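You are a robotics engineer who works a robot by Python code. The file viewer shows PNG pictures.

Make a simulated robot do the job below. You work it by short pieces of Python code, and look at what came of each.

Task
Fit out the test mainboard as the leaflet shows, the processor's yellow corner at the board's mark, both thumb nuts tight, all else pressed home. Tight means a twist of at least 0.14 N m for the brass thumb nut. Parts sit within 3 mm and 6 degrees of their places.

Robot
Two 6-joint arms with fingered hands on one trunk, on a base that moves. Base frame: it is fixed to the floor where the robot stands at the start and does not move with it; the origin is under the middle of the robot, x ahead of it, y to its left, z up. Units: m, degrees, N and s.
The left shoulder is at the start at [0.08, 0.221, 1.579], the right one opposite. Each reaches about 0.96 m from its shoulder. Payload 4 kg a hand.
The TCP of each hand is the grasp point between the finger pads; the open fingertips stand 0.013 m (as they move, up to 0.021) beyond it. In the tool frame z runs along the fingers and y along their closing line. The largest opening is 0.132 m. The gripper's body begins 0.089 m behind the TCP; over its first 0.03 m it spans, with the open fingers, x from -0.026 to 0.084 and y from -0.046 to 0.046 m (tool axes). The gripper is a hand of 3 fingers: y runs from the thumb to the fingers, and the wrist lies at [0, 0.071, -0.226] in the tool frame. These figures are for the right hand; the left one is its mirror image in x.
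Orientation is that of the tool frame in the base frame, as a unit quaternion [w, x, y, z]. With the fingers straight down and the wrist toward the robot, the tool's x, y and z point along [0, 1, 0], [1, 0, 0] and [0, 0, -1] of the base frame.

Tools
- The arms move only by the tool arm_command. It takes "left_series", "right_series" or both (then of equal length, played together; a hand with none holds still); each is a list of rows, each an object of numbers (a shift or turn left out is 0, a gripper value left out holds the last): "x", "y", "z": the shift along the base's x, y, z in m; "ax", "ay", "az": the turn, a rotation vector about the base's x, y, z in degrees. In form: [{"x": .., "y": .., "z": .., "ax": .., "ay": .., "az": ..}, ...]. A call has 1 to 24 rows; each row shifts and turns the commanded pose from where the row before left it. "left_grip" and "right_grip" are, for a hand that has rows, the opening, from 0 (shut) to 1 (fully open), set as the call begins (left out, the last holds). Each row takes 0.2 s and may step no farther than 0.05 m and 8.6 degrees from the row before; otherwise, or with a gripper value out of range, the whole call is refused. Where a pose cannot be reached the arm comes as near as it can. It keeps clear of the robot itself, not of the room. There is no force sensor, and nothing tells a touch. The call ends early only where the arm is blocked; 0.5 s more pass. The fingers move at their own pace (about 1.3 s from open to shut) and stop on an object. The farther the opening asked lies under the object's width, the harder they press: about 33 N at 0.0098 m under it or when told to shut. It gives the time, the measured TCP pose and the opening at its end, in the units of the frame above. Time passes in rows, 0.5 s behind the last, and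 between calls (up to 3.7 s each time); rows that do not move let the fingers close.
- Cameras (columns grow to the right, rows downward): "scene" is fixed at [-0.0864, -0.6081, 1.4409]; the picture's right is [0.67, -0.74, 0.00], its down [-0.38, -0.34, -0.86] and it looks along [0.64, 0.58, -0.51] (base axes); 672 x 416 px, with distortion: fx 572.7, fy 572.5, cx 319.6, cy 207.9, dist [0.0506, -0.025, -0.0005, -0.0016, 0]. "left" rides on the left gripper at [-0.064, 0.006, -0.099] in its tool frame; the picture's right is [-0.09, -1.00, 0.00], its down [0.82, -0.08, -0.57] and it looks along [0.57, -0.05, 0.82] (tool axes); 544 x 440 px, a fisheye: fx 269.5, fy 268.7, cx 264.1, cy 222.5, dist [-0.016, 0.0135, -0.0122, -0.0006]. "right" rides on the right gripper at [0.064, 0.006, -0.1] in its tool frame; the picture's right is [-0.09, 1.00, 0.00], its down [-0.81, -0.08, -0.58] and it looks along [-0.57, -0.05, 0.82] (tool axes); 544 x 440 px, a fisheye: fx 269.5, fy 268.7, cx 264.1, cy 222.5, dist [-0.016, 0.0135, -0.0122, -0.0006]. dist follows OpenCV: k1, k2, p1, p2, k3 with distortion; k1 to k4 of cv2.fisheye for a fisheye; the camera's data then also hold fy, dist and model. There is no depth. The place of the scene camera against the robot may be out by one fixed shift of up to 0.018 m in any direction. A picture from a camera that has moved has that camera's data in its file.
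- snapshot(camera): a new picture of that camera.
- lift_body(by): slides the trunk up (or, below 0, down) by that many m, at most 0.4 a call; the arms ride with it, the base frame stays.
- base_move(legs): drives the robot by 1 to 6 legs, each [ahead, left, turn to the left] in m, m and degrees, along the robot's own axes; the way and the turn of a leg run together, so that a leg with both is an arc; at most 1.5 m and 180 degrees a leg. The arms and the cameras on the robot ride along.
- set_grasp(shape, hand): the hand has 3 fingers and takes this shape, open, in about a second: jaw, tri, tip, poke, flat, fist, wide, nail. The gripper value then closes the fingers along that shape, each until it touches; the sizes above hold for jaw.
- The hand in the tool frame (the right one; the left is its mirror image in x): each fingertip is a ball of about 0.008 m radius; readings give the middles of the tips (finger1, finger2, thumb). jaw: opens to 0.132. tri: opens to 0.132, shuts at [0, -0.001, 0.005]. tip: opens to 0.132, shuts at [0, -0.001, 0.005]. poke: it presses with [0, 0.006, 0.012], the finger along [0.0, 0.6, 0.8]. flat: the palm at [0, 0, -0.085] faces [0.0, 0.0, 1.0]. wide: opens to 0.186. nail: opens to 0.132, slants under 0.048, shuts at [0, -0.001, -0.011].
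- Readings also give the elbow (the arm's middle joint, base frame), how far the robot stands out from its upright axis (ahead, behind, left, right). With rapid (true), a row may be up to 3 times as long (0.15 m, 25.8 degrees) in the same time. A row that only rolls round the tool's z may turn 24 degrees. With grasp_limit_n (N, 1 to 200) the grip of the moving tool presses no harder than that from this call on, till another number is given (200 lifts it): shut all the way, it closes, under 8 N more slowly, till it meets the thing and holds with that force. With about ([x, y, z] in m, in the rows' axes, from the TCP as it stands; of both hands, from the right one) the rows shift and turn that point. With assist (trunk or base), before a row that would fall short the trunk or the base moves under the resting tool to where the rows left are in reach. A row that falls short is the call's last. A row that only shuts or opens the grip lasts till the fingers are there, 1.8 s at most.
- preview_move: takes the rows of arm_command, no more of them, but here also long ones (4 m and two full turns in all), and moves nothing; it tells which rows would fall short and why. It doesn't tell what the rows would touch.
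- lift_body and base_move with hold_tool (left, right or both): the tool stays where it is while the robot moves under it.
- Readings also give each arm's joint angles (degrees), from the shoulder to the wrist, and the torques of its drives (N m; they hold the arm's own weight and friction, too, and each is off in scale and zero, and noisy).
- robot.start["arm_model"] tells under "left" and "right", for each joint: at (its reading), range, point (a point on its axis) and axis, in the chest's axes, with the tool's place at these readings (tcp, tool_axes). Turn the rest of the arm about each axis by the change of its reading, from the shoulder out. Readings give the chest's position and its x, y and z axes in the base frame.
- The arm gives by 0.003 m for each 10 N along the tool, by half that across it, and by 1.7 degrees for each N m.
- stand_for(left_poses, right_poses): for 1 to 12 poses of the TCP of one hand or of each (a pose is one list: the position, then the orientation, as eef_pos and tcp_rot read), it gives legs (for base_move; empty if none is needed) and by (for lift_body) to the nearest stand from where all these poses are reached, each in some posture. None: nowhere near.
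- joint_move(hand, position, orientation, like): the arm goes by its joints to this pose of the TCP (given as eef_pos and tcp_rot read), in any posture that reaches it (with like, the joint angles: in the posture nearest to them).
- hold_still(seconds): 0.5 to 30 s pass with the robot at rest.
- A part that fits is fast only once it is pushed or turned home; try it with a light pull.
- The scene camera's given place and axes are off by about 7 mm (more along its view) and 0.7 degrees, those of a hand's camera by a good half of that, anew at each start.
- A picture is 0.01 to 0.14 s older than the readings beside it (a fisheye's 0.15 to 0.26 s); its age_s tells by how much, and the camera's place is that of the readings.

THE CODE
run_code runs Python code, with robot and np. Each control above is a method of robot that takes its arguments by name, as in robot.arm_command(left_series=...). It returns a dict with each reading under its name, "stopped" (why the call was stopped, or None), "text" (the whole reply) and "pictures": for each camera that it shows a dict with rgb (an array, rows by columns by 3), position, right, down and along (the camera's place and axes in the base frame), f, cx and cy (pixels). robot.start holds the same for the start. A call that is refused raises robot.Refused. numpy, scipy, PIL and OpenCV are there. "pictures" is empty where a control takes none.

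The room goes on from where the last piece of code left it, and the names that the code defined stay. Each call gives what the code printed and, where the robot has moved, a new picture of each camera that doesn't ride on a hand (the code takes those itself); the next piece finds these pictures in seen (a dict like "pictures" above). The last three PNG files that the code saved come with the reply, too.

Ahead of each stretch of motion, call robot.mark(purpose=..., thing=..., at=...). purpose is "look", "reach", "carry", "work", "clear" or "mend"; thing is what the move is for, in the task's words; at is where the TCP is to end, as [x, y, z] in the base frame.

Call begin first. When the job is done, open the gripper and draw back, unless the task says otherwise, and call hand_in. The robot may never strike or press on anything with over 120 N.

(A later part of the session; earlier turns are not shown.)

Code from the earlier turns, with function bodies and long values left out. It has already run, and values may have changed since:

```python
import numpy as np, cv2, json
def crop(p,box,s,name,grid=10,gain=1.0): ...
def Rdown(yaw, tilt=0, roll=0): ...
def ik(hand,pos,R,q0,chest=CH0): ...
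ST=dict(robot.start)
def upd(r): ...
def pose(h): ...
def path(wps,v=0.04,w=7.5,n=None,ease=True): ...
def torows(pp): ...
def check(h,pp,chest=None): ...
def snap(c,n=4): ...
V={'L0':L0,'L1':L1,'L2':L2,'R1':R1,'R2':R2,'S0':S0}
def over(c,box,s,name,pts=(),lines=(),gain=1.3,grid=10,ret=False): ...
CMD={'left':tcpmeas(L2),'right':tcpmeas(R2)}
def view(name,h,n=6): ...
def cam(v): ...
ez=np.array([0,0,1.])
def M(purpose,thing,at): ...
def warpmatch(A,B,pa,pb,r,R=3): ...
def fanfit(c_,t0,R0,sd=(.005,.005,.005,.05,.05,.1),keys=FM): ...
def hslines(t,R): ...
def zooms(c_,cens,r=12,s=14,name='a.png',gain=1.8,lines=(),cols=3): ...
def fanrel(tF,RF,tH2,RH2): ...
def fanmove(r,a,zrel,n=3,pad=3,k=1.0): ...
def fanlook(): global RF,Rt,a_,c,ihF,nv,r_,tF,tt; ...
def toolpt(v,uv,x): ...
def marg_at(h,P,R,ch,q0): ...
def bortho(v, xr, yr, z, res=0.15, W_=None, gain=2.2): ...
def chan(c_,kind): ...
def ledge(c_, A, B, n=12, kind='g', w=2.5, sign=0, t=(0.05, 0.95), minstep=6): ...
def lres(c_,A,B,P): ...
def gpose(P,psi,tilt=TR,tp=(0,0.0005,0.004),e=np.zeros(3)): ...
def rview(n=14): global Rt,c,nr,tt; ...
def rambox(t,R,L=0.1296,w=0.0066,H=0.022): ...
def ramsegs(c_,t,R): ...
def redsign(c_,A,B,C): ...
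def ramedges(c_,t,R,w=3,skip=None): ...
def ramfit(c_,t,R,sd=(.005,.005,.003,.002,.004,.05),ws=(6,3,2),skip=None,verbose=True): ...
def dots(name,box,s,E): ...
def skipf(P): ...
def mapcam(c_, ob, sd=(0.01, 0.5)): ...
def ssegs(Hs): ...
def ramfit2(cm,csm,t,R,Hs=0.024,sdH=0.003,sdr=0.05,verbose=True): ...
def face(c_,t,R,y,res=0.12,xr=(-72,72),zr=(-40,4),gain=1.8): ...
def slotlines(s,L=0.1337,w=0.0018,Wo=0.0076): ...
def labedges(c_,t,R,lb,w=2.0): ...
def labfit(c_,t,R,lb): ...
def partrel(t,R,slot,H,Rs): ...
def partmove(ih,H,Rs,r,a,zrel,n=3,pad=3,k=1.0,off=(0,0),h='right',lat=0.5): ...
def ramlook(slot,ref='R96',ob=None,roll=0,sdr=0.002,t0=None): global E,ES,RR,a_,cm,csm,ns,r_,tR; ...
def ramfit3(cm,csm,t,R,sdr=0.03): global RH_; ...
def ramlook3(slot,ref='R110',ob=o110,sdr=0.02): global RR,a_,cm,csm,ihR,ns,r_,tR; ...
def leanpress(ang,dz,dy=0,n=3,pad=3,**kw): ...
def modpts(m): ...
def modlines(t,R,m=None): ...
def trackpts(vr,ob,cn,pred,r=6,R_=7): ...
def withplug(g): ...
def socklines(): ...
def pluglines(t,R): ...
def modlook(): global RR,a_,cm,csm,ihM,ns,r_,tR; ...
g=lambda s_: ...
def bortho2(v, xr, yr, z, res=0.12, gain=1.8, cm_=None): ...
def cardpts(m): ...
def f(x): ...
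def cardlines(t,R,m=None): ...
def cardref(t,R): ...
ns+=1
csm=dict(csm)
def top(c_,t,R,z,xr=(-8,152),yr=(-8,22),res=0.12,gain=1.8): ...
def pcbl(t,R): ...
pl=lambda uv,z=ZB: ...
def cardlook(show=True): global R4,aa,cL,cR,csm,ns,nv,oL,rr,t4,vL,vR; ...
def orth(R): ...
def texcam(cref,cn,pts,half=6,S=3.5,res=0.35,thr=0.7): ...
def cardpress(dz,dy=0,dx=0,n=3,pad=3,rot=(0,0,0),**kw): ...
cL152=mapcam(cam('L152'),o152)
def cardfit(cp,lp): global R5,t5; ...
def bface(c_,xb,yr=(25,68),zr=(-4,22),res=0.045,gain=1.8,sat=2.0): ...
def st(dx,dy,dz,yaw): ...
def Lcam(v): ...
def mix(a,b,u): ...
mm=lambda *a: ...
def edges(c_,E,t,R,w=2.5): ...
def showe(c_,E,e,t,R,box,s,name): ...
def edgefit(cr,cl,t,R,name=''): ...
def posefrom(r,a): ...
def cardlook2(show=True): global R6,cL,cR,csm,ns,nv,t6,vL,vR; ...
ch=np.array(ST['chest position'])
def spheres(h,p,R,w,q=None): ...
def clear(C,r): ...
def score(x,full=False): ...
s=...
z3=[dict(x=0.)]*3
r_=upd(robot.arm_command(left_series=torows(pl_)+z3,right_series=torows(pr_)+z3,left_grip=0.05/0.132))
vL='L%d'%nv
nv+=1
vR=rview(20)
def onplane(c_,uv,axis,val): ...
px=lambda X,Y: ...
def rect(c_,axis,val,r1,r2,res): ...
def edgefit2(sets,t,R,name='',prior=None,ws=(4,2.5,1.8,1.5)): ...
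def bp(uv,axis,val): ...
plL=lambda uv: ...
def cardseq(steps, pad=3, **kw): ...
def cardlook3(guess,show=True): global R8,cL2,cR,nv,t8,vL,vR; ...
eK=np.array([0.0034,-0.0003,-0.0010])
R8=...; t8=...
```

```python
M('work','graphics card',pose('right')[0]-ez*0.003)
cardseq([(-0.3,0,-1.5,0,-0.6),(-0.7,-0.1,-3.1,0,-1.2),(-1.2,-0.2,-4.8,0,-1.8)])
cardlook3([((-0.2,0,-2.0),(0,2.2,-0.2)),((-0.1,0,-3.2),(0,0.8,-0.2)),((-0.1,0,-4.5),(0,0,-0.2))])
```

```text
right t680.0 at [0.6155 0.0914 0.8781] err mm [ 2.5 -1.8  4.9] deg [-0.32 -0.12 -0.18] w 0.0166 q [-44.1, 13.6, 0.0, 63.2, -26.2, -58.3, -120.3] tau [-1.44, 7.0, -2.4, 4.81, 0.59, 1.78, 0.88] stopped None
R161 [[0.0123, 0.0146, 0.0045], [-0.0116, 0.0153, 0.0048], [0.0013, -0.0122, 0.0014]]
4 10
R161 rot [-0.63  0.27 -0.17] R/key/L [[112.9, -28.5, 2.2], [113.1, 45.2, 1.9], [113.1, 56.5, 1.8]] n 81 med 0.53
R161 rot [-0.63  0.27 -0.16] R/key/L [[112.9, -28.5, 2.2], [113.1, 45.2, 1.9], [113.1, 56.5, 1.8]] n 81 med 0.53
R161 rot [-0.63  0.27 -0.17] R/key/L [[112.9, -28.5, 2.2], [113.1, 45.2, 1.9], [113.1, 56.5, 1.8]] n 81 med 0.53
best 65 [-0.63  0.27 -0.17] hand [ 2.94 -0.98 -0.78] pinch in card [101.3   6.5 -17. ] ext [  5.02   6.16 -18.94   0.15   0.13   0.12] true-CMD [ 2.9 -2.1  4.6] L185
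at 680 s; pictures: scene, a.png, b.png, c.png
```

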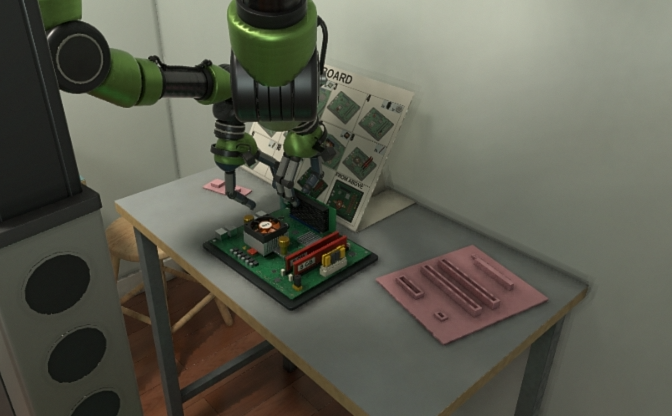

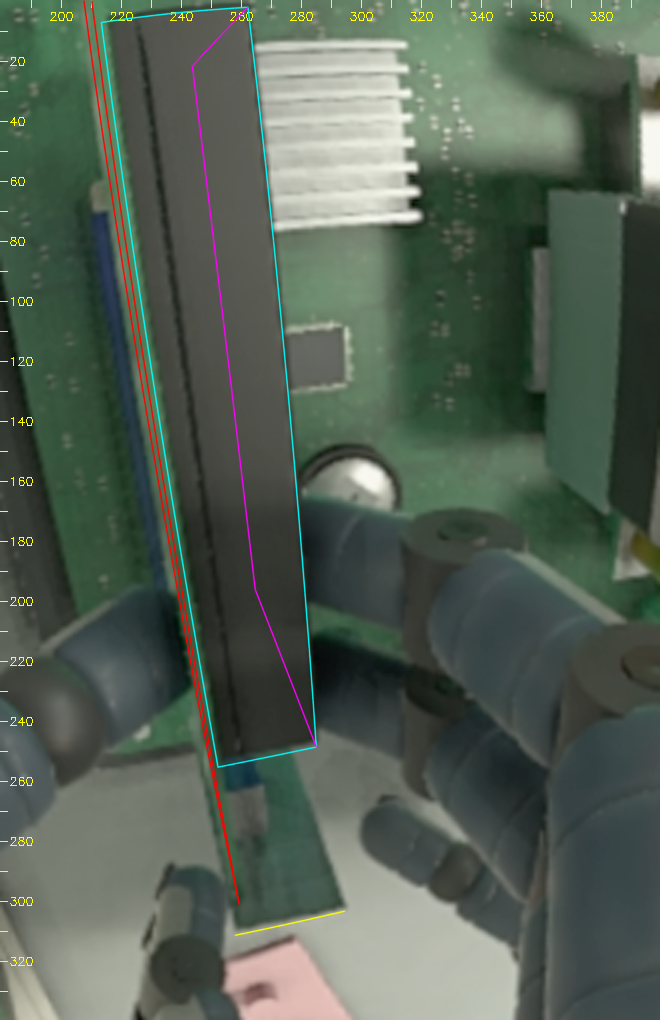

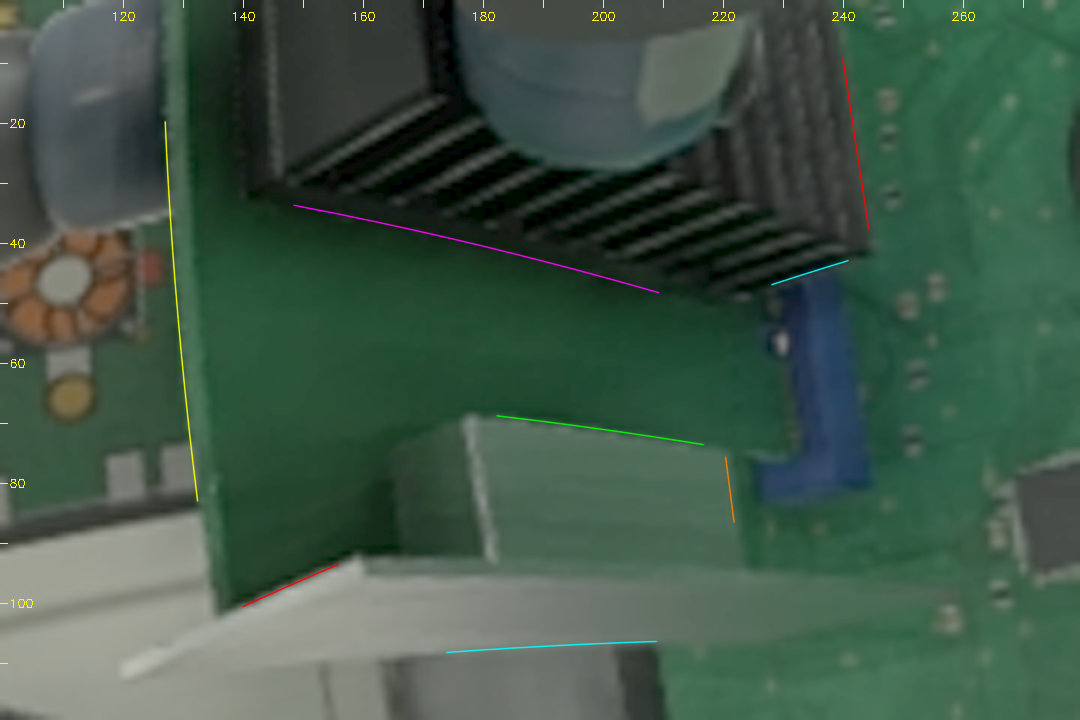

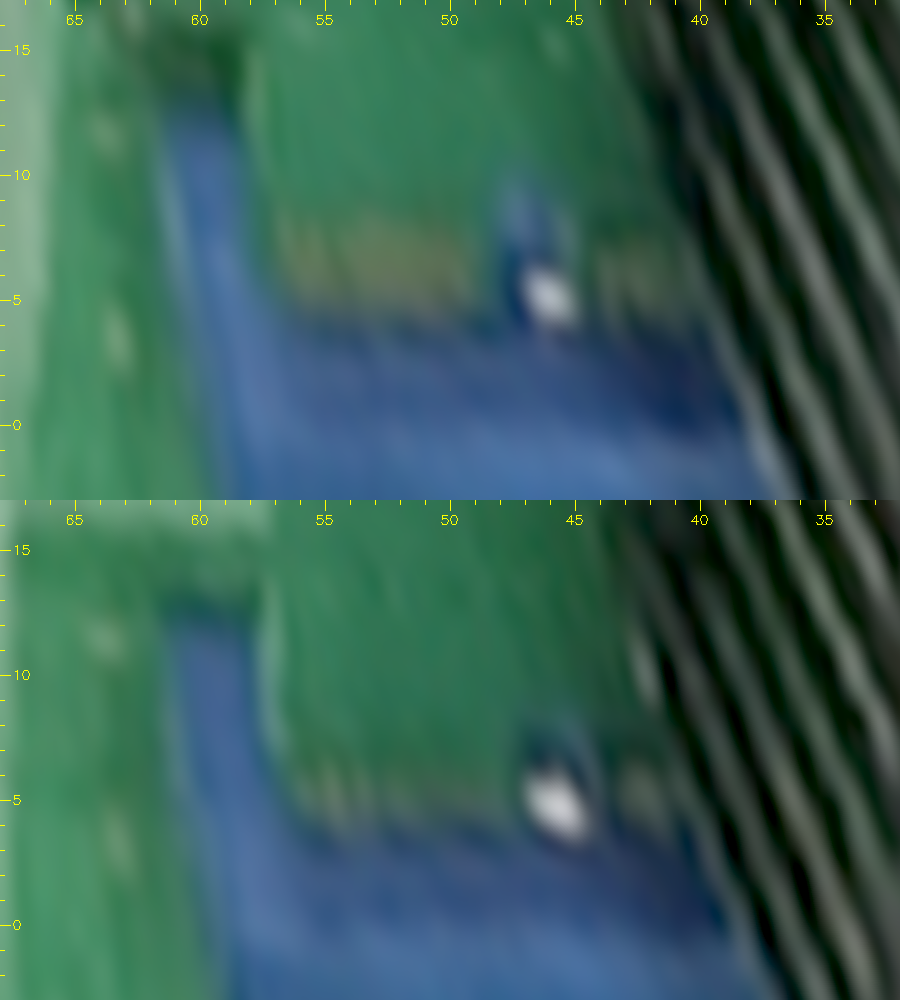

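```python
M('work','graphics card',pose('right')[0]-ez*0.003)
cardseq([(0,-0.1,-1.6,0,0.2),(0.1,-0.2,-3.2,0,0.4),(0.2,-0.3,-4.8,0,0.6)])
cardlook3([((-0.1,0,-3.0),(-0.5,0,-0.2)),((-0.1,0,-4.2),(-0.5,-1.8,-0.2)),((-0.1,0,-5.5),(-0.5,0,-0.2))])
```

```text
right t681.3 at [0.6154 0.0927 0.8745] err mm [ 2.  -0.7  6.1] deg [-0.28 -0.06 -0.13] w 0.0166 q [-44.2, 14.3, 0.0, 61.4, -26.7, -57.7, -119.8] tau [-0.76, 6.8, -2.31, 4.45, 0.23, 1.76, 0.78] stopped None
R162 [[0.0123, 0.0146, 0.0045], [-0.0116, 0.0153, 0.0048], [0.0013, -0.0122, 0.0014]]
4 10
R162 rot [ 0.05  0.42 -0.3 ] R/key/L [[112.5, -28.4, -1.9], [112.8, 45.3, -2.4], [112.9, 56.6, -2.5]] n 86 med 0.58
R162 rot [-0.21 -1.39 -0.49] R/key/L [[112.8, -29.5, -1.0], [113.5, 44.2, 0.8], [113.5, 55.5, 1.0]] n 57 med 0.62
R162 rot [ 0.06  0.42 -0.29] R/key/L [[112.5, -28.4, -1.9], [112.8, 45.3, -2.4], [112.9, 56.6, -2.5]] n 86 med 0.6
best 71 [ 0.06  0.42 -0.29] hand [ 3.   -0.34 -0.87] pinch in card [101.6   6.1 -17.1] ext [  6.3    5.22 -20.15   0.11   0.13   0.14] true-CMD [ 3.4 -1.8  5.2] L186
at 681 s; pictures: scene, a.png, b.png, c.png
```

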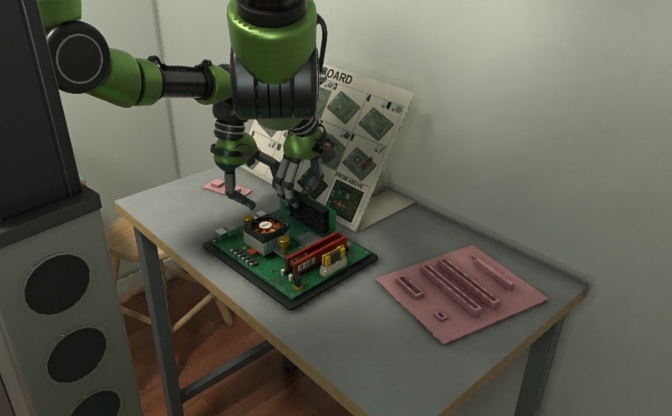

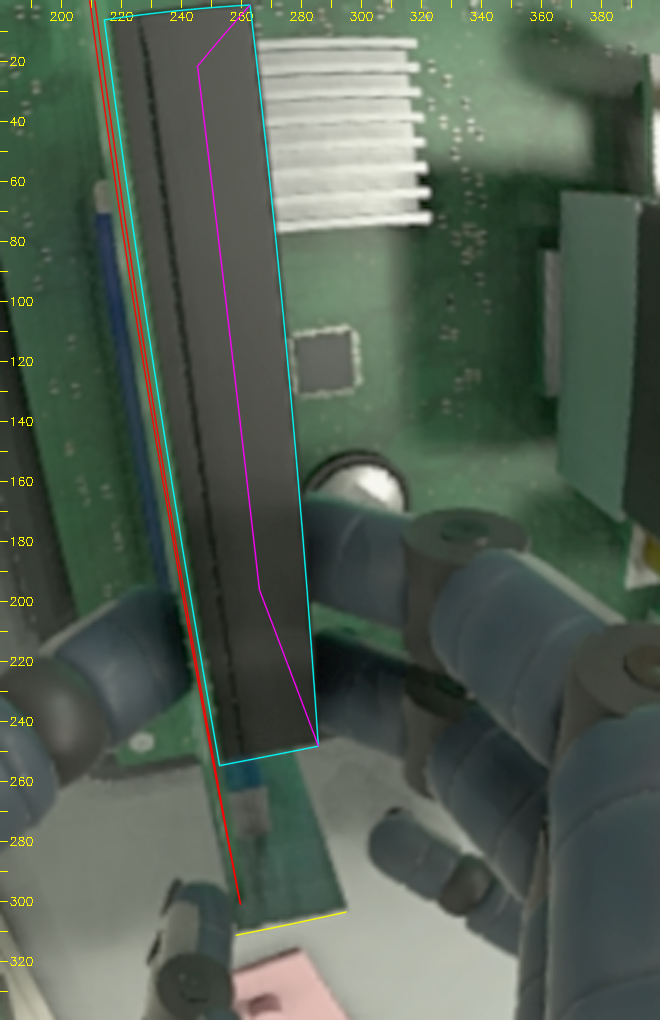

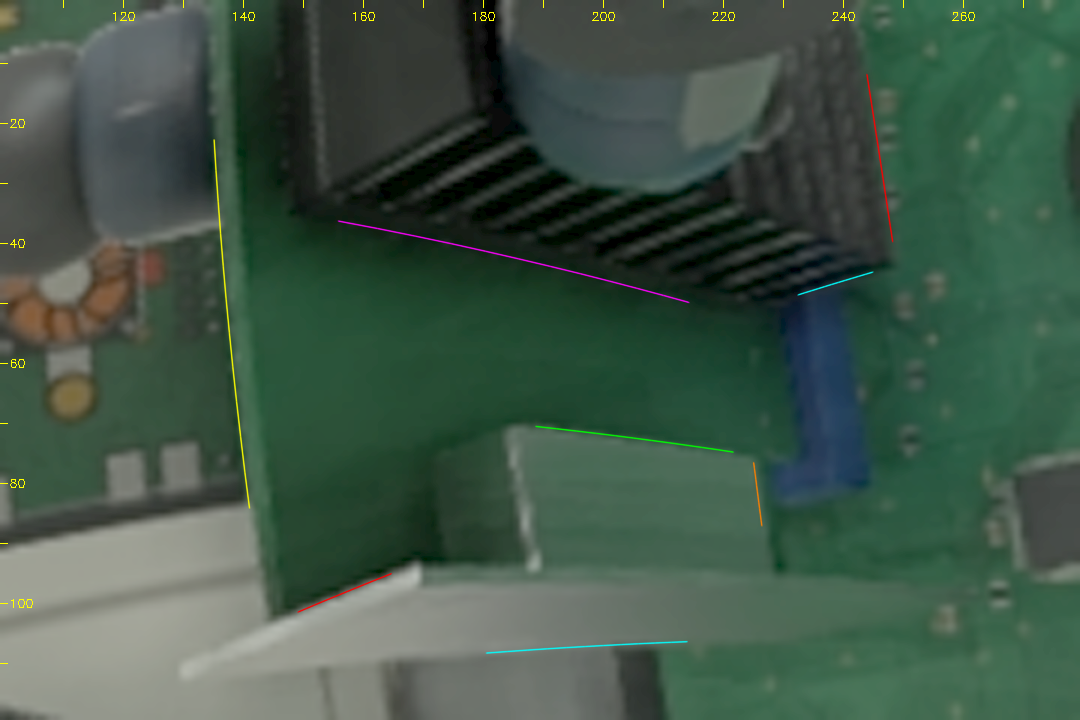

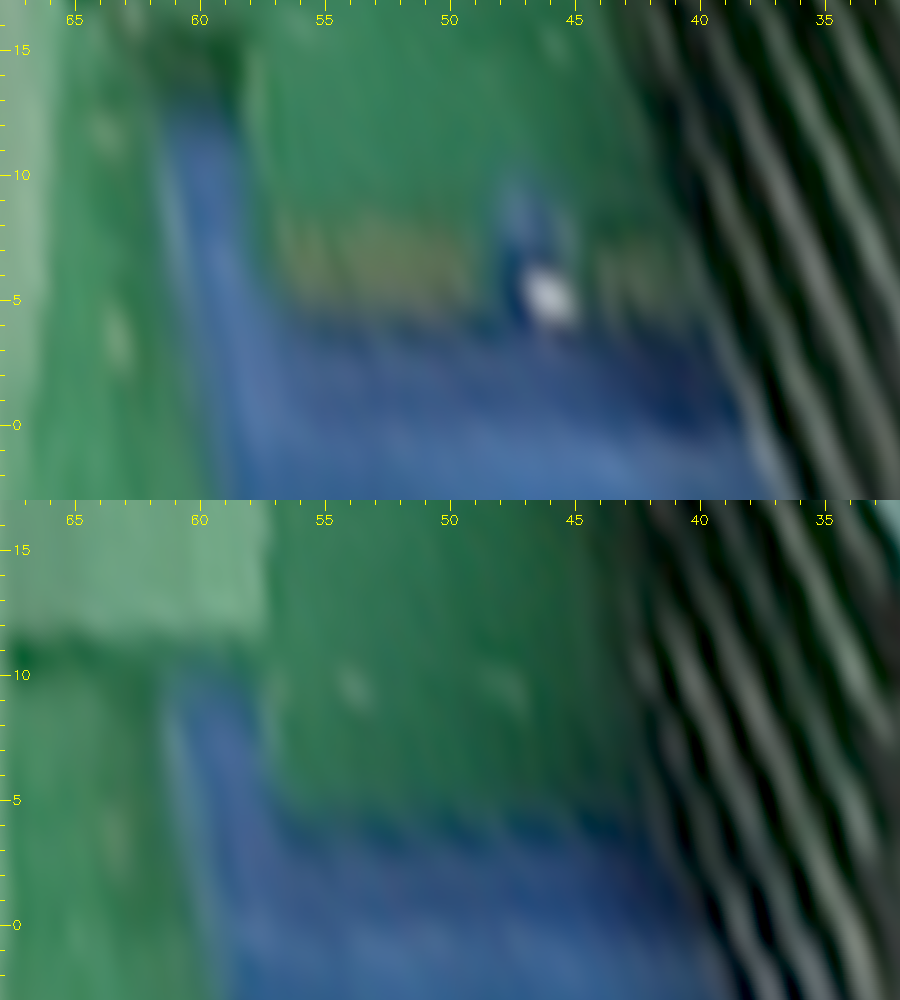

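```python
M('work','graphics card',pose('right')[0]-ez*0.001)
cardseq([(-0.3,0,-1.2,0,-0.2),(-0.6,0,-2.4,0,-0.4),(-0.9,0,-3.6,0,-0.6)])
cardlook3([((0,0,-7.0),(0,0.2,-0.2)),((0,0,-8.3),(0,0,-0.2)),((0,0,-9.8),(0,0,-0.2))])
```

```text
right t682.6 at [0.6167 0.0908 0.8727] err mm [ 3.4 -1.7  7.9] deg [-0.07 -0.05 -0.2 ] w 0.017 q [-43.9, 14.1, 0.0, 61.5, -26.2, -57.0, -120.0] tau [-0.78, 5.95, -2.68, 2.5, 0.44, 2.23, 0.9] stopped None
R163 [[0.012, 0.0164, 0.0046], [-0.013, 0.0159, 0.0046], [-0.0003, -0.011, 0.0011]]
3 10
R163 rot [-0.55  0.6  -0.28] R/key/L [[112.8, -28.5, -1.6], [113.2, 45.1, -2.4], [113.2, 56.4, -2.5]] n 78 med 0.52
R163 rot [-0.55  0.6  -0.28] R/key/L [[112.8, -28.5, -1.6], [113.2, 45.1, -2.4], [113.2, 56.4, -2.5]] n 78 med 0.52
R163 rot [-0.56  0.6  -0.27] R/key/L [[112.8, -28.5, -1.6], [113.2, 45.2, -2.4], [113.2, 56.5, -2.5]] n 76 med 0.51
best 68 [-0.55  0.6  -0.28] hand [ 3.11 -0.85 -0.81] pinch in card [101.8   5.6 -18.3] ext [  8.96   7.69 -27.94   0.05   0.3    0.19] true-CMD [ 3.7 -0.7  7.7] L187
at 683 s; pictures: scene, a.png, b.png, c.png
```

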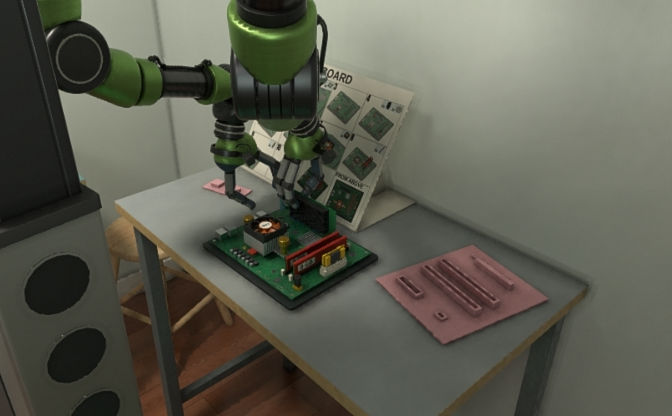

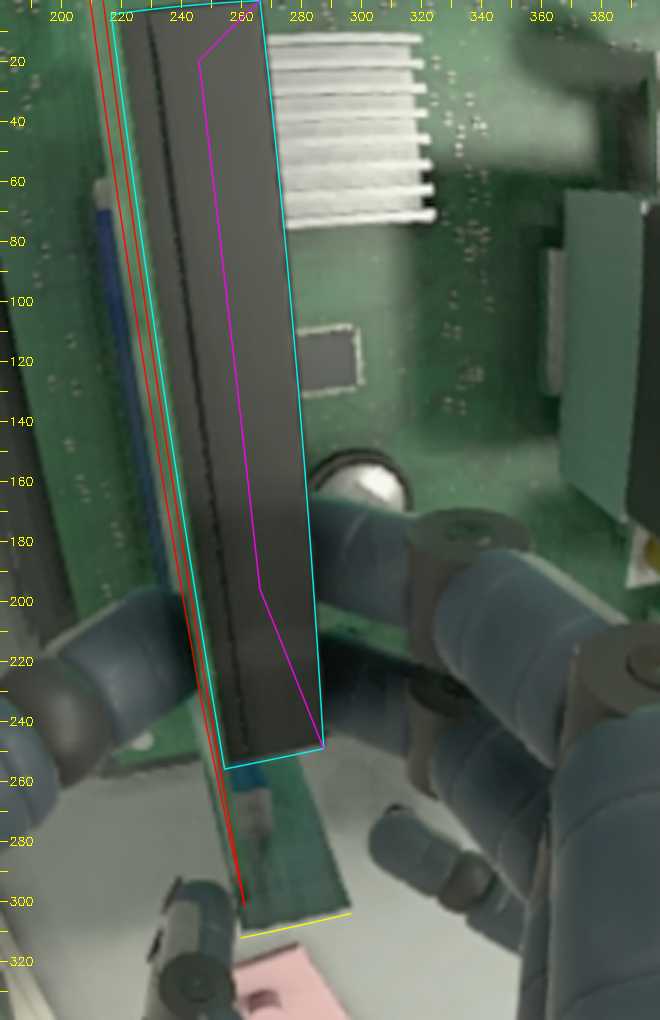

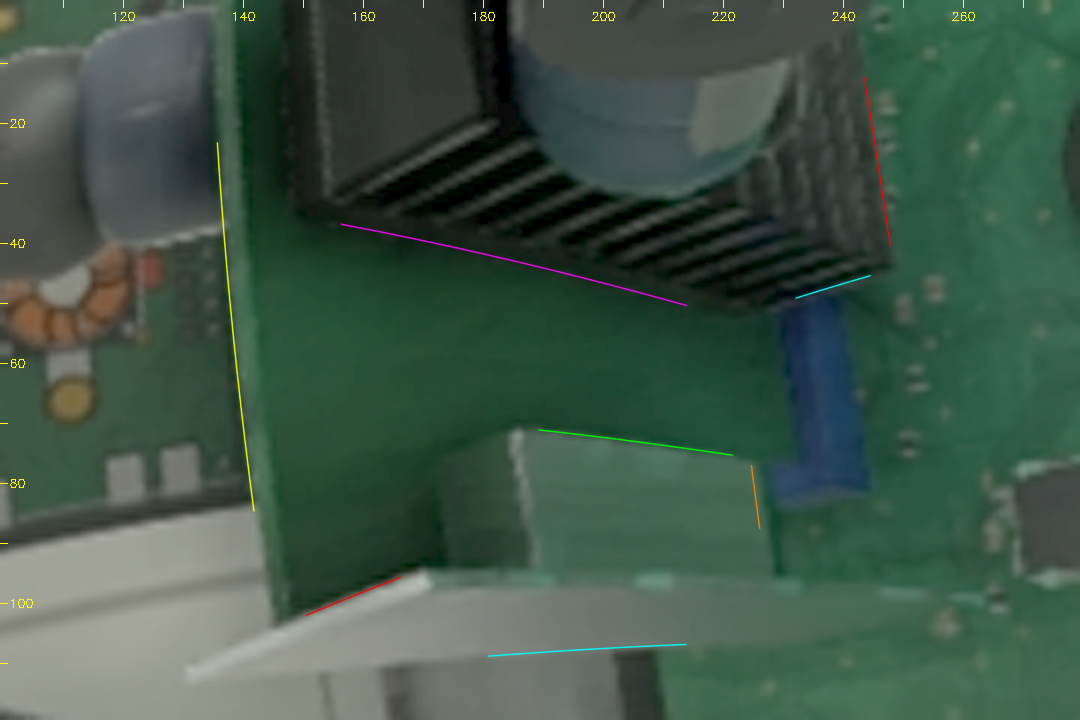

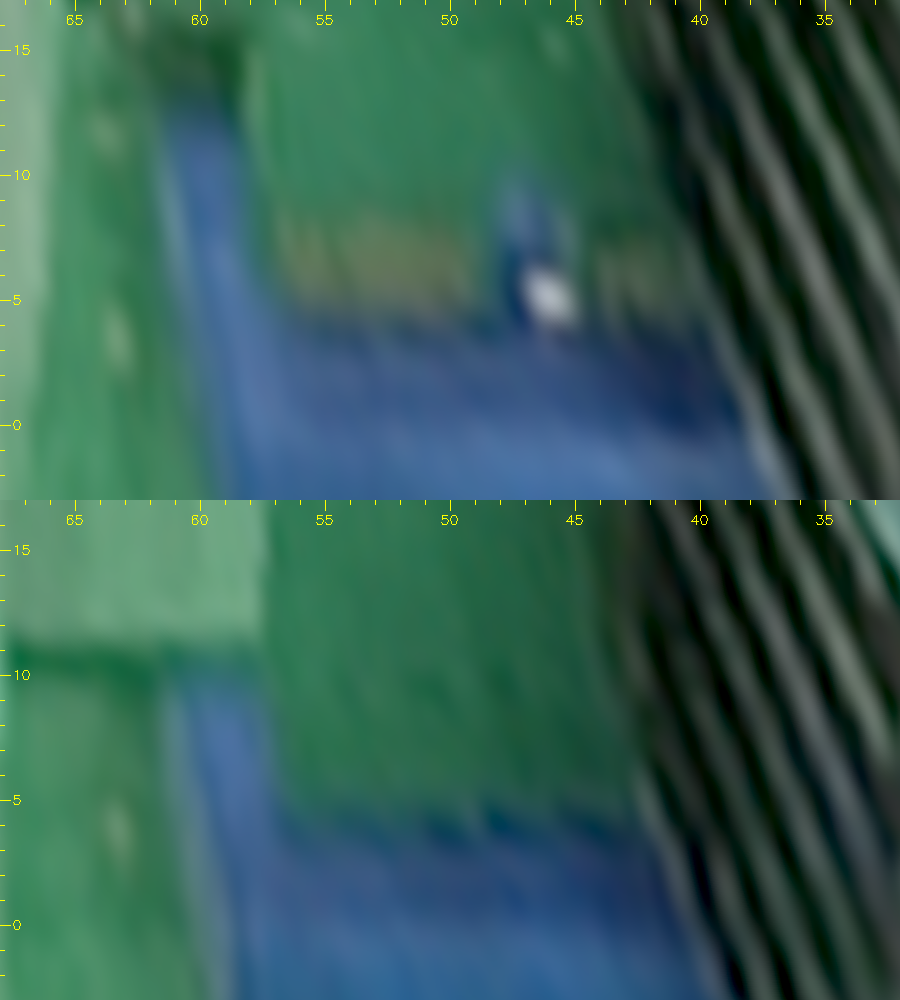

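```python
M('work','graphics card',pose('right')[0]+ez*0.003)
cardseq([(0,0.2,4.6),(-0.3,0.4,9.2,0,0.4),(-0.5,0.5,14.0,0,0.8)],grasp_limit_n=14)
cardlook3([((0,0,-7.0),(0,0.2,-0.2)),((0,0,-5.0),(0,0,-0.2))])
```

```text
right t684.1 at [0.6161 0.0918 0.8764] err mm [ 3.4 -0.3 -2.4] deg [-0.09 -0.08 -0.29] w 0.0143 q [-44.4, 13.5, 0.0, 63.2, -26.6, -58.6, -120.0] tau [-1.35, 9.75, -2.18, 10.62, -0.01, -0.18, 0.26] stopped None
R164 [[0.0123, 0.0144, 0.0065], [-0.0117, 0.0148, 0.0062], [-0.0002, -0.0145, 0.0023]]
4 10
R164 rot [ 0.22  0.55 -0.2 ] R/key/L [[112.5, -28.5, -1.7], [112.7, 45.2, -2.4], [112.8, 56.5, -2.5]] n 82 med 0.48
R164 rot [ 0.23  0.55 -0.2 ] R/key/L [[112.5, -28.5, -1.7], [112.7, 45.2, -2.4], [112.8, 56.5, -2.5]] n 82 med 0.48
best 71 [ 0.22  0.55 -0.2 ] hand [ 3.13 -0.36 -0.87] pinch in card [101.1   6.9 -14.9] ext [-4.3  -2.37  7.23  0.32 -0.2   0.03] true-CMD [ 3.3 -0.9 -3. ] L188
at 684 s; pictures: scene, a.png, b.png, c.png
```

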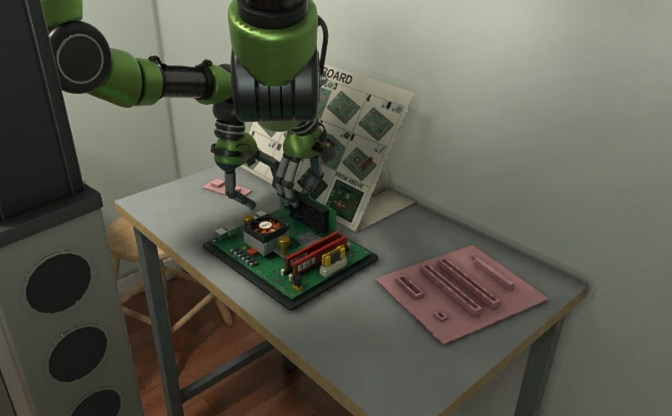

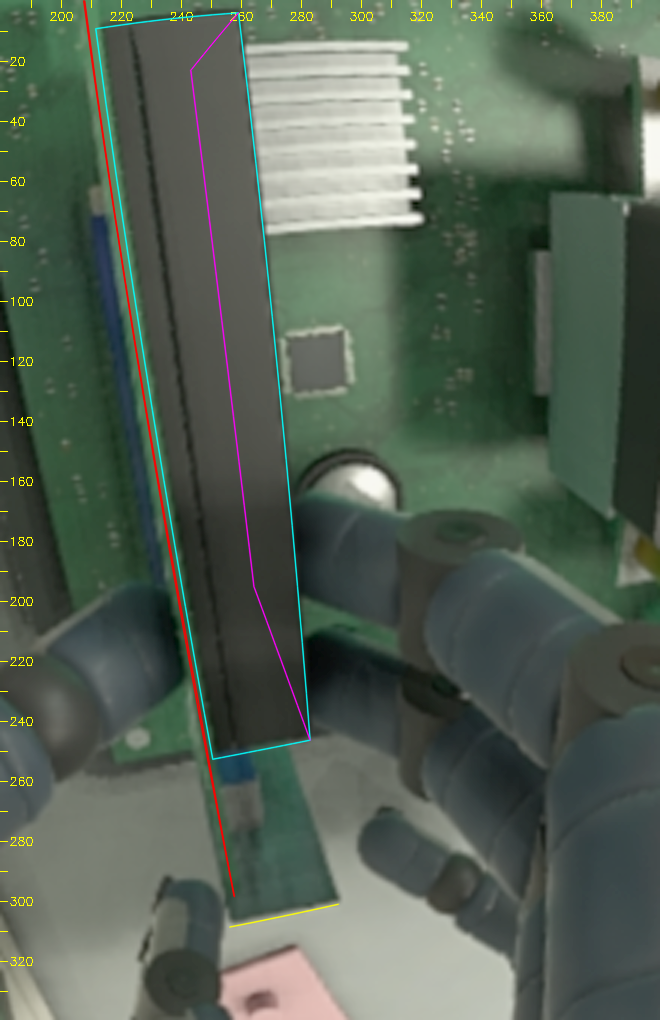

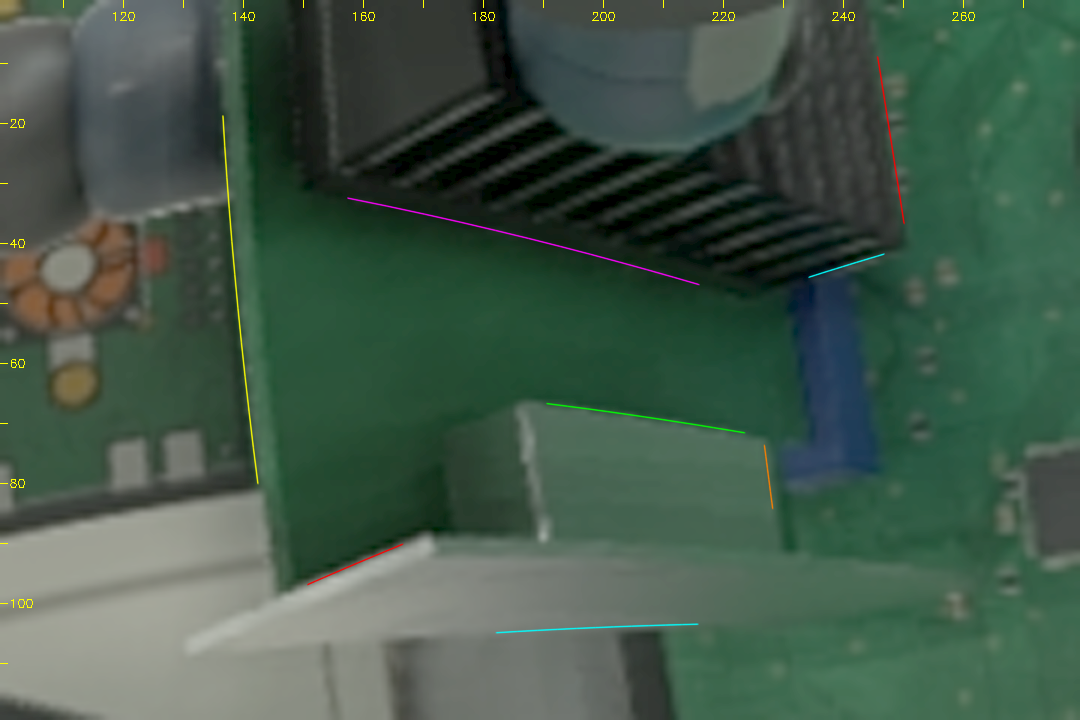

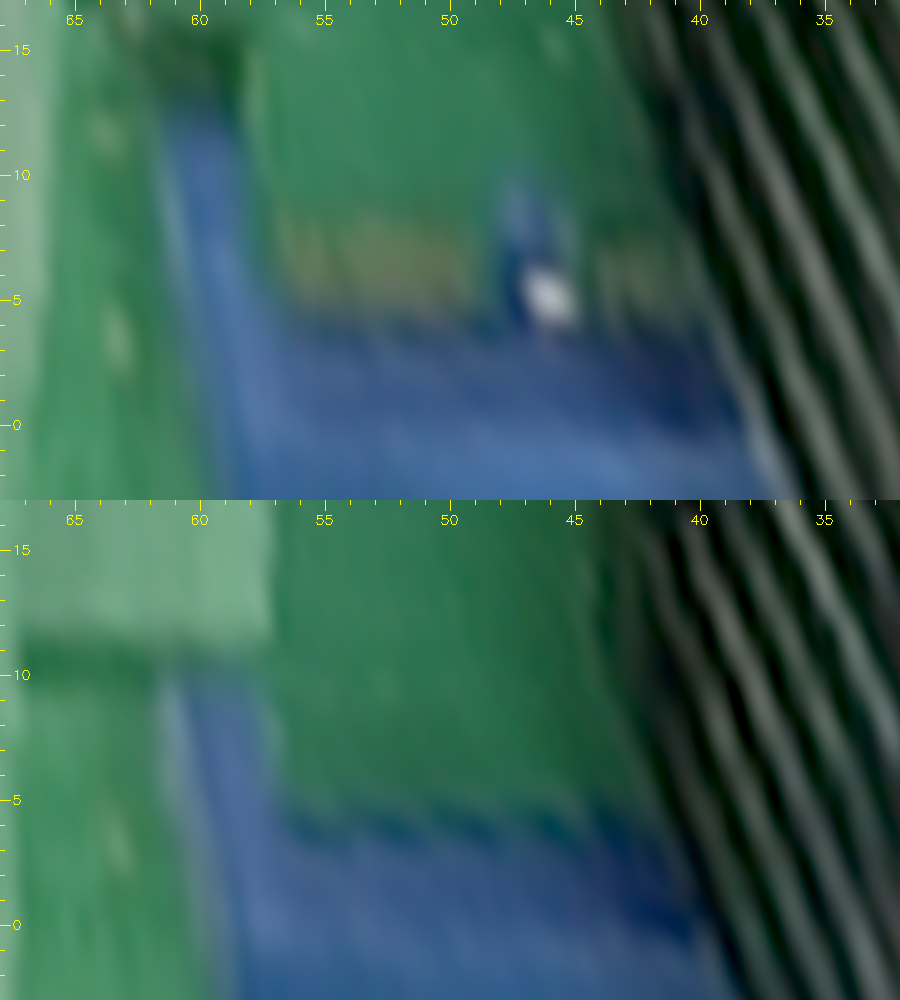

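```python
p,R=CMD['right'];pL,RL=CMD['left']
wpR=[(p+ez*0.004,R),(p+[0,-0.002,0.035],R),(p+[-0.025,-0.05,0.095],Rdown(172,6)),(np.array([0.545,-0.095,1.02]),Rdown(165,8))]
ppR=[(p,R),(p-ez*0.001,R),(p,R)]+path(wpR,n=9)
wpL=[(pL,RL),(pL+[-0.012,0.035,0.03],RL),(pL+[-0.05,0.085,0.115],Rdown(-20,18,4))]
ppL=[(pL,RL)]+path(wpL,n=len(ppR)-2)
print(len(ppR),len(ppL),check('right',ppR),check('left',ppL))
qr=np.array(ST['right_joint angles']);ql=np.array(ST['left_joint angles']);cl=[]
for a,b in zip(ppR,ppL):
    qr=ik('right',*a,qr,ch)[0];ql=ik('left',*b,ql,ch)[0];SR=spheres('right',a[0]+eK,a[1],0.032,qr);cl.append(clear(*spheres('left',*b,0.05,ql)))
print(np.round(cl).T,[round(np.linalg.norm(a[0]-b[0]),3) for a,b in zip(ppR,ppR[1:])])
assert min(check('right',ppR)[0])>2 and min(check('left',ppL)[0])>2 and np.min(cl)>5
M('clear','graphics card',ppR[-1][0])
z3=[dict(x=0.)]*2
r_=upd(robot.arm_command(left_series=torows(ppL)+z3,right_series=torows(ppR)+z3,right_grip=0.036/0.132));CMD['left']=ppL[-1];CMD['right']=ppR[-1]
print(r_['stopped'],pose('left')[0]-CMD['left'][0],pose('right')[0]-CMD['right'][0],ST['right_width'])
vL='L%d'%nv;nv+=1;view(vL,'left',30);vR=rview(30);s='S%d'%ns;ns+=1;V[s]=snap('scene',30);csm=dict(csm);csm['rgb']=V[s]['rgb']
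crop(cam(vR),(0,0,544,440),2,'a.png',grid=0,gain=1.4);crop(cam(vL),(0,0,544,440),2,'b.png',grid=0,gain=1.4);crop(csm,(195,185,385,315),6,'c.png',gain=1.6,grid=0)
```

```text
13 13 ([51, 51, 51, 50, 48, 46, 42, 39, 37, 36, 34, 30, 28], array([ -29.,  -15.,    0.,  119.,  -22.,  -80., -137.])) ([23, 23, 22, 20, 18, 16, 14, 11, 9, 6, 4, 2, 1], array([   7.,  -13.,    0.,  109.,  -14., -114.,  -29.]))
[[  5.   4.  11.  21.  35.  55.  69.  87. 113. 140. 167. 195. 207.]
 [ 17.  17.  23.  33.  42.  54.  66.  76.  86.  98. 109. 122. 127.]
 [ 34.  34.  38.  45.  52.  60.  69.  77.  86.  95. 104. 113. 117.]] [np.float64(0.001), np.float64(0.001), np.float64(0.004), np.float64(0.021), np.float64(0.031), np.float64(0.032), np.float64(0.032), np.float64(0.032), np.float64(0.032), np.float64(0.032), np.float64(0.032), np.float64(0.015)]
Traceback (most recent call last):
  File "code584", line 11, in <module>
    assert min(check('right',ppR)[0])>2 and min(check('left',ppL)[0])>2 and np.min(cl)>5
           ^^^^^^^^^^^^^^^^^^^^^^^^^^^^^^^^^^^^^^^^^^^^^^^^^^^^^^^^^^^^^^^^^^^^^^^^^^^^^
AssertionError
at 684 s; pictures: none, as the robot has not moved
```

```python
wpL=[(pL,RL),(pL+[-0.010,0.035,0.025],RL),(pL+[-0.045,0.085,0.10],Rdown(-20,34,4))]
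ppL=path(wpL,n=len(ppR)-1)
print(len(ppR),len(ppL),check('right',ppR),check('left',ppL))
qr=np.array(ST['right_joint angles']);ql=np.array(ST['left_joint angles']);cl=[]
for a,b in zip(ppR,ppL):
    qr=ik('right',*a,qr,ch)[0];ql=ik('left',*b,ql,ch)[0];SR=spheres('right',a[0]+eK,a[1],0.032,qr);cl.append(clear(*spheres('left',*b,0.05,ql)))
print(np.round(cl).T)
assert min(check('right',ppR)[0])>2 and min(check('left',ppL)[0])>2 and np.min(cl[1:])>5
M('clear','graphics card',ppR[-1][0])
z3=[dict(x=0.)]*2
r_=upd(robot.arm_command(left_series=torows(ppL)+z3,right_series=torows(ppR)+z3,right_grip=0.036/0.132));CMD['left']=ppL[-1];CMD['right']=ppR[-1]
print(r_['stopped'],pose('left')[0]-CMD['left'][0],pose('right')[0]-CMD['right'][0],ST['right_width'])
vL='L%d'%nv;nv+=1;view(vL,'left',30);vR=rview(30);s='S%d'%ns;ns+=1;V[s]=snap('scene',30);csm=dict(csm);csm['rgb']=V[s]['rgb']
crop(cam(vR),(0,0,544,440),2,'a.png',grid=0,gain=1.4);crop(cam(vL),(0,0,544,440),2,'b.png',grid=0,gain=1.4);crop(csm,(195,185,385,315),6,'c.png',gain=1.6,grid=0)
```

```text
13 13 ([51, 51, 51, 50, 48, 46, 42, 39, 37, 36, 34, 30, 28], array([ -29.,  -15.,    0.,  119.,  -22.,  -80., -137.])) ([23, 22, 21, 19, 18, 18, 19, 19, 19, 20, 20, 21, 21], array([ 14., -21.,   0., 111.,  -6., -93., -32.]))
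[[  5.  10.  19.  29.  40.  58.  79. 100. 129. 159. 189. 218. 231.]
 [ 17.  22.  29.  36.  44.  53.  62.  72.  81.  90. 100. 109. 113.]
 [ 34.  37.  42.  47.  53.  61.  69.  77.  85.  93. 101. 110. 113.]]
None [-0.00029301 -0.00246571 -0.0025    ] [ 0.0035 -0.0026 -0.0009] 0.0358
R165 [[0.0122, 0.0265, 0.0041], [-0.0128, 0.0254, 0.0055], [0.0004, -0.0257, 0.0041]]
at 688 s; pictures: scene, a.png, b.png, c.png
```

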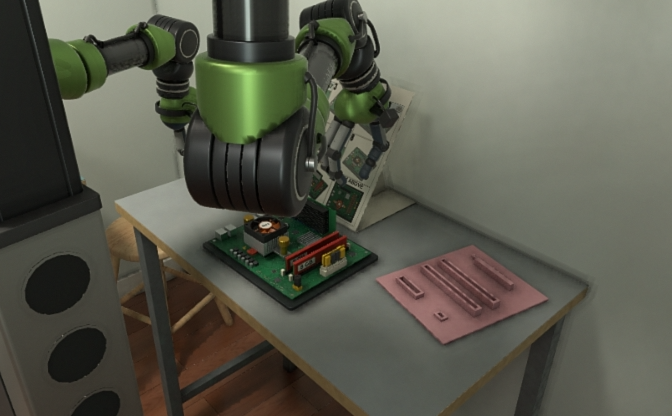

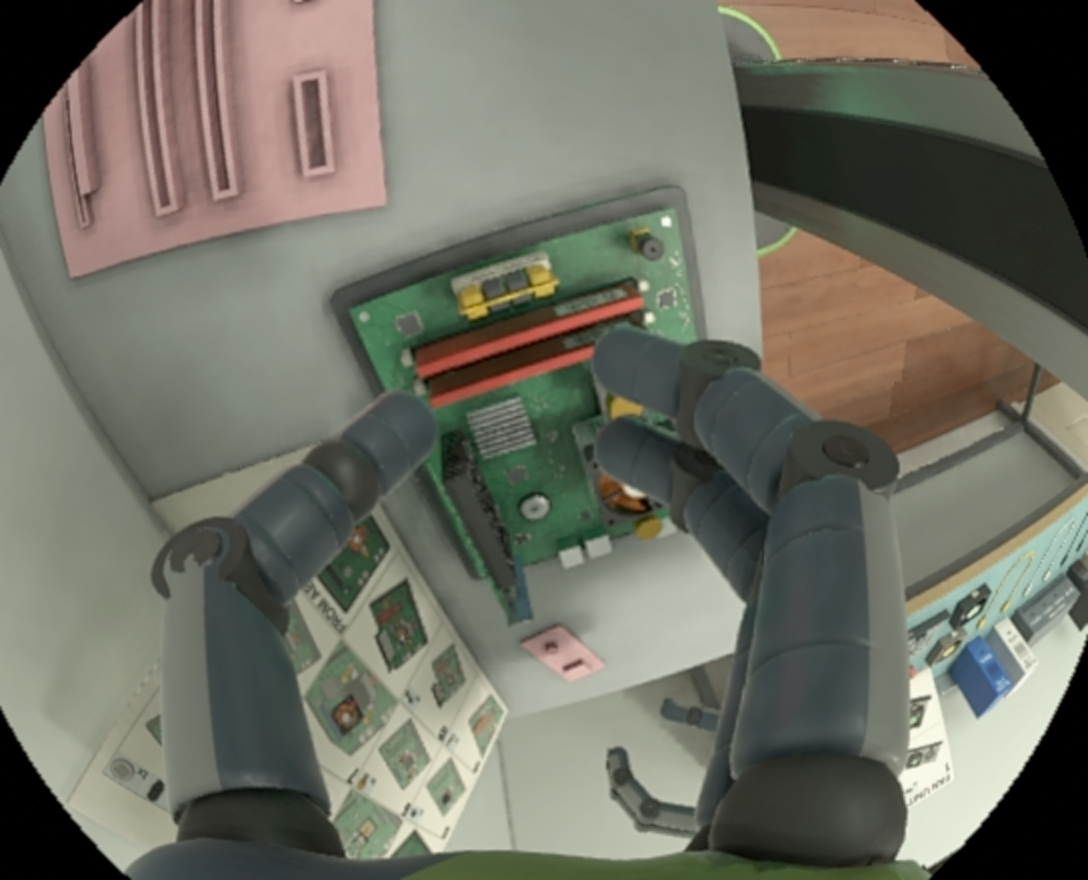

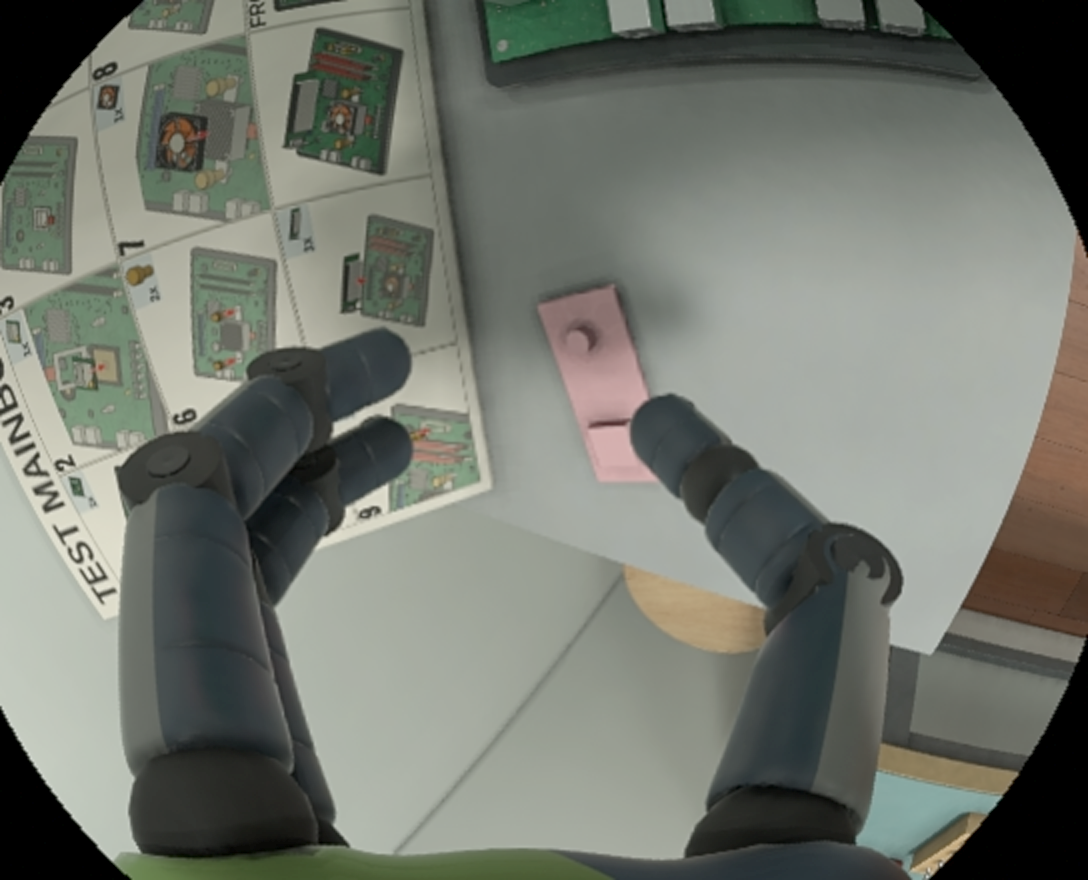

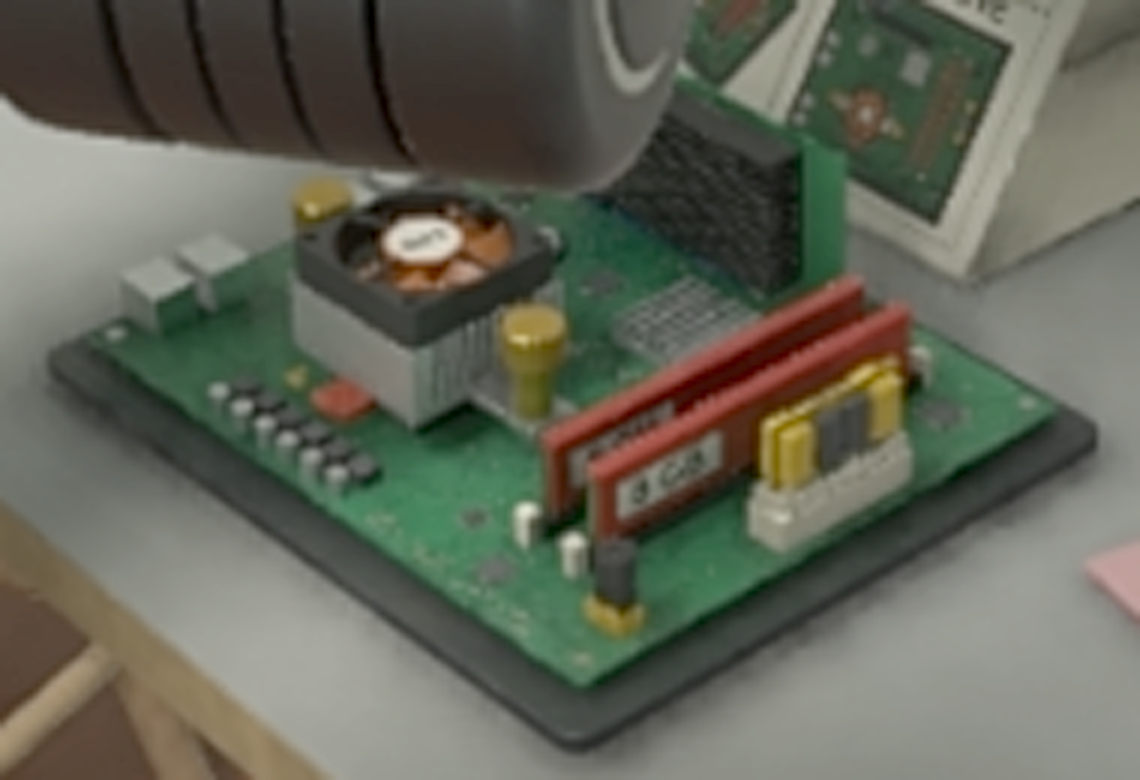

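```python
over(csm,(280,185,345,245),14,'a.png',gain=1.9,grid=5,lines=cardlines(t8,R8)[:3])
cF_=cam(vR);a=over(cF_,(165,85,365,325),5,'b.png',gain=1.5,lines=cardlines(t8,R8)[:3],grid=0)
ims=[]
crop(cL152,(120,300,240,390),9,'c.png',gain=1.9,grid=0)
g=lambda s_:V[s_]['rgb'].astype(np.float32).mean(2)
for nm,uv,r in[('module',(325.5,260.5),(4,6)),('RAM outer near',(297,266),(6,5)),('RAM far',(341,237),(6,5)),('fan',(264,225),(9,5)),('nut',(284,240),(5,5)),('buzzer',(297,282),(5,7)),('board corner',(292,298),(7,5))]:
    q,cc=warpmatch(g('S89'),g(s),np.array(uv,float),np.array(uv,float),r);print(nm,(q-uv).round(2),round(cc,3))
```

```text
module [-0.02 -0.16] 0.956
RAM outer near [-0.   -0.14] 0.981
RAM far [0.08 0.05] 0.972
fan [-0.01 -0.04] 0.999
nut [-0.   -0.07] 0.975
buzzer [-0.01 -0.14] 0.992
board corner [ 0.05 -0.06] 0.996
at 688 s; pictures: a.png, b.png, c.png
```

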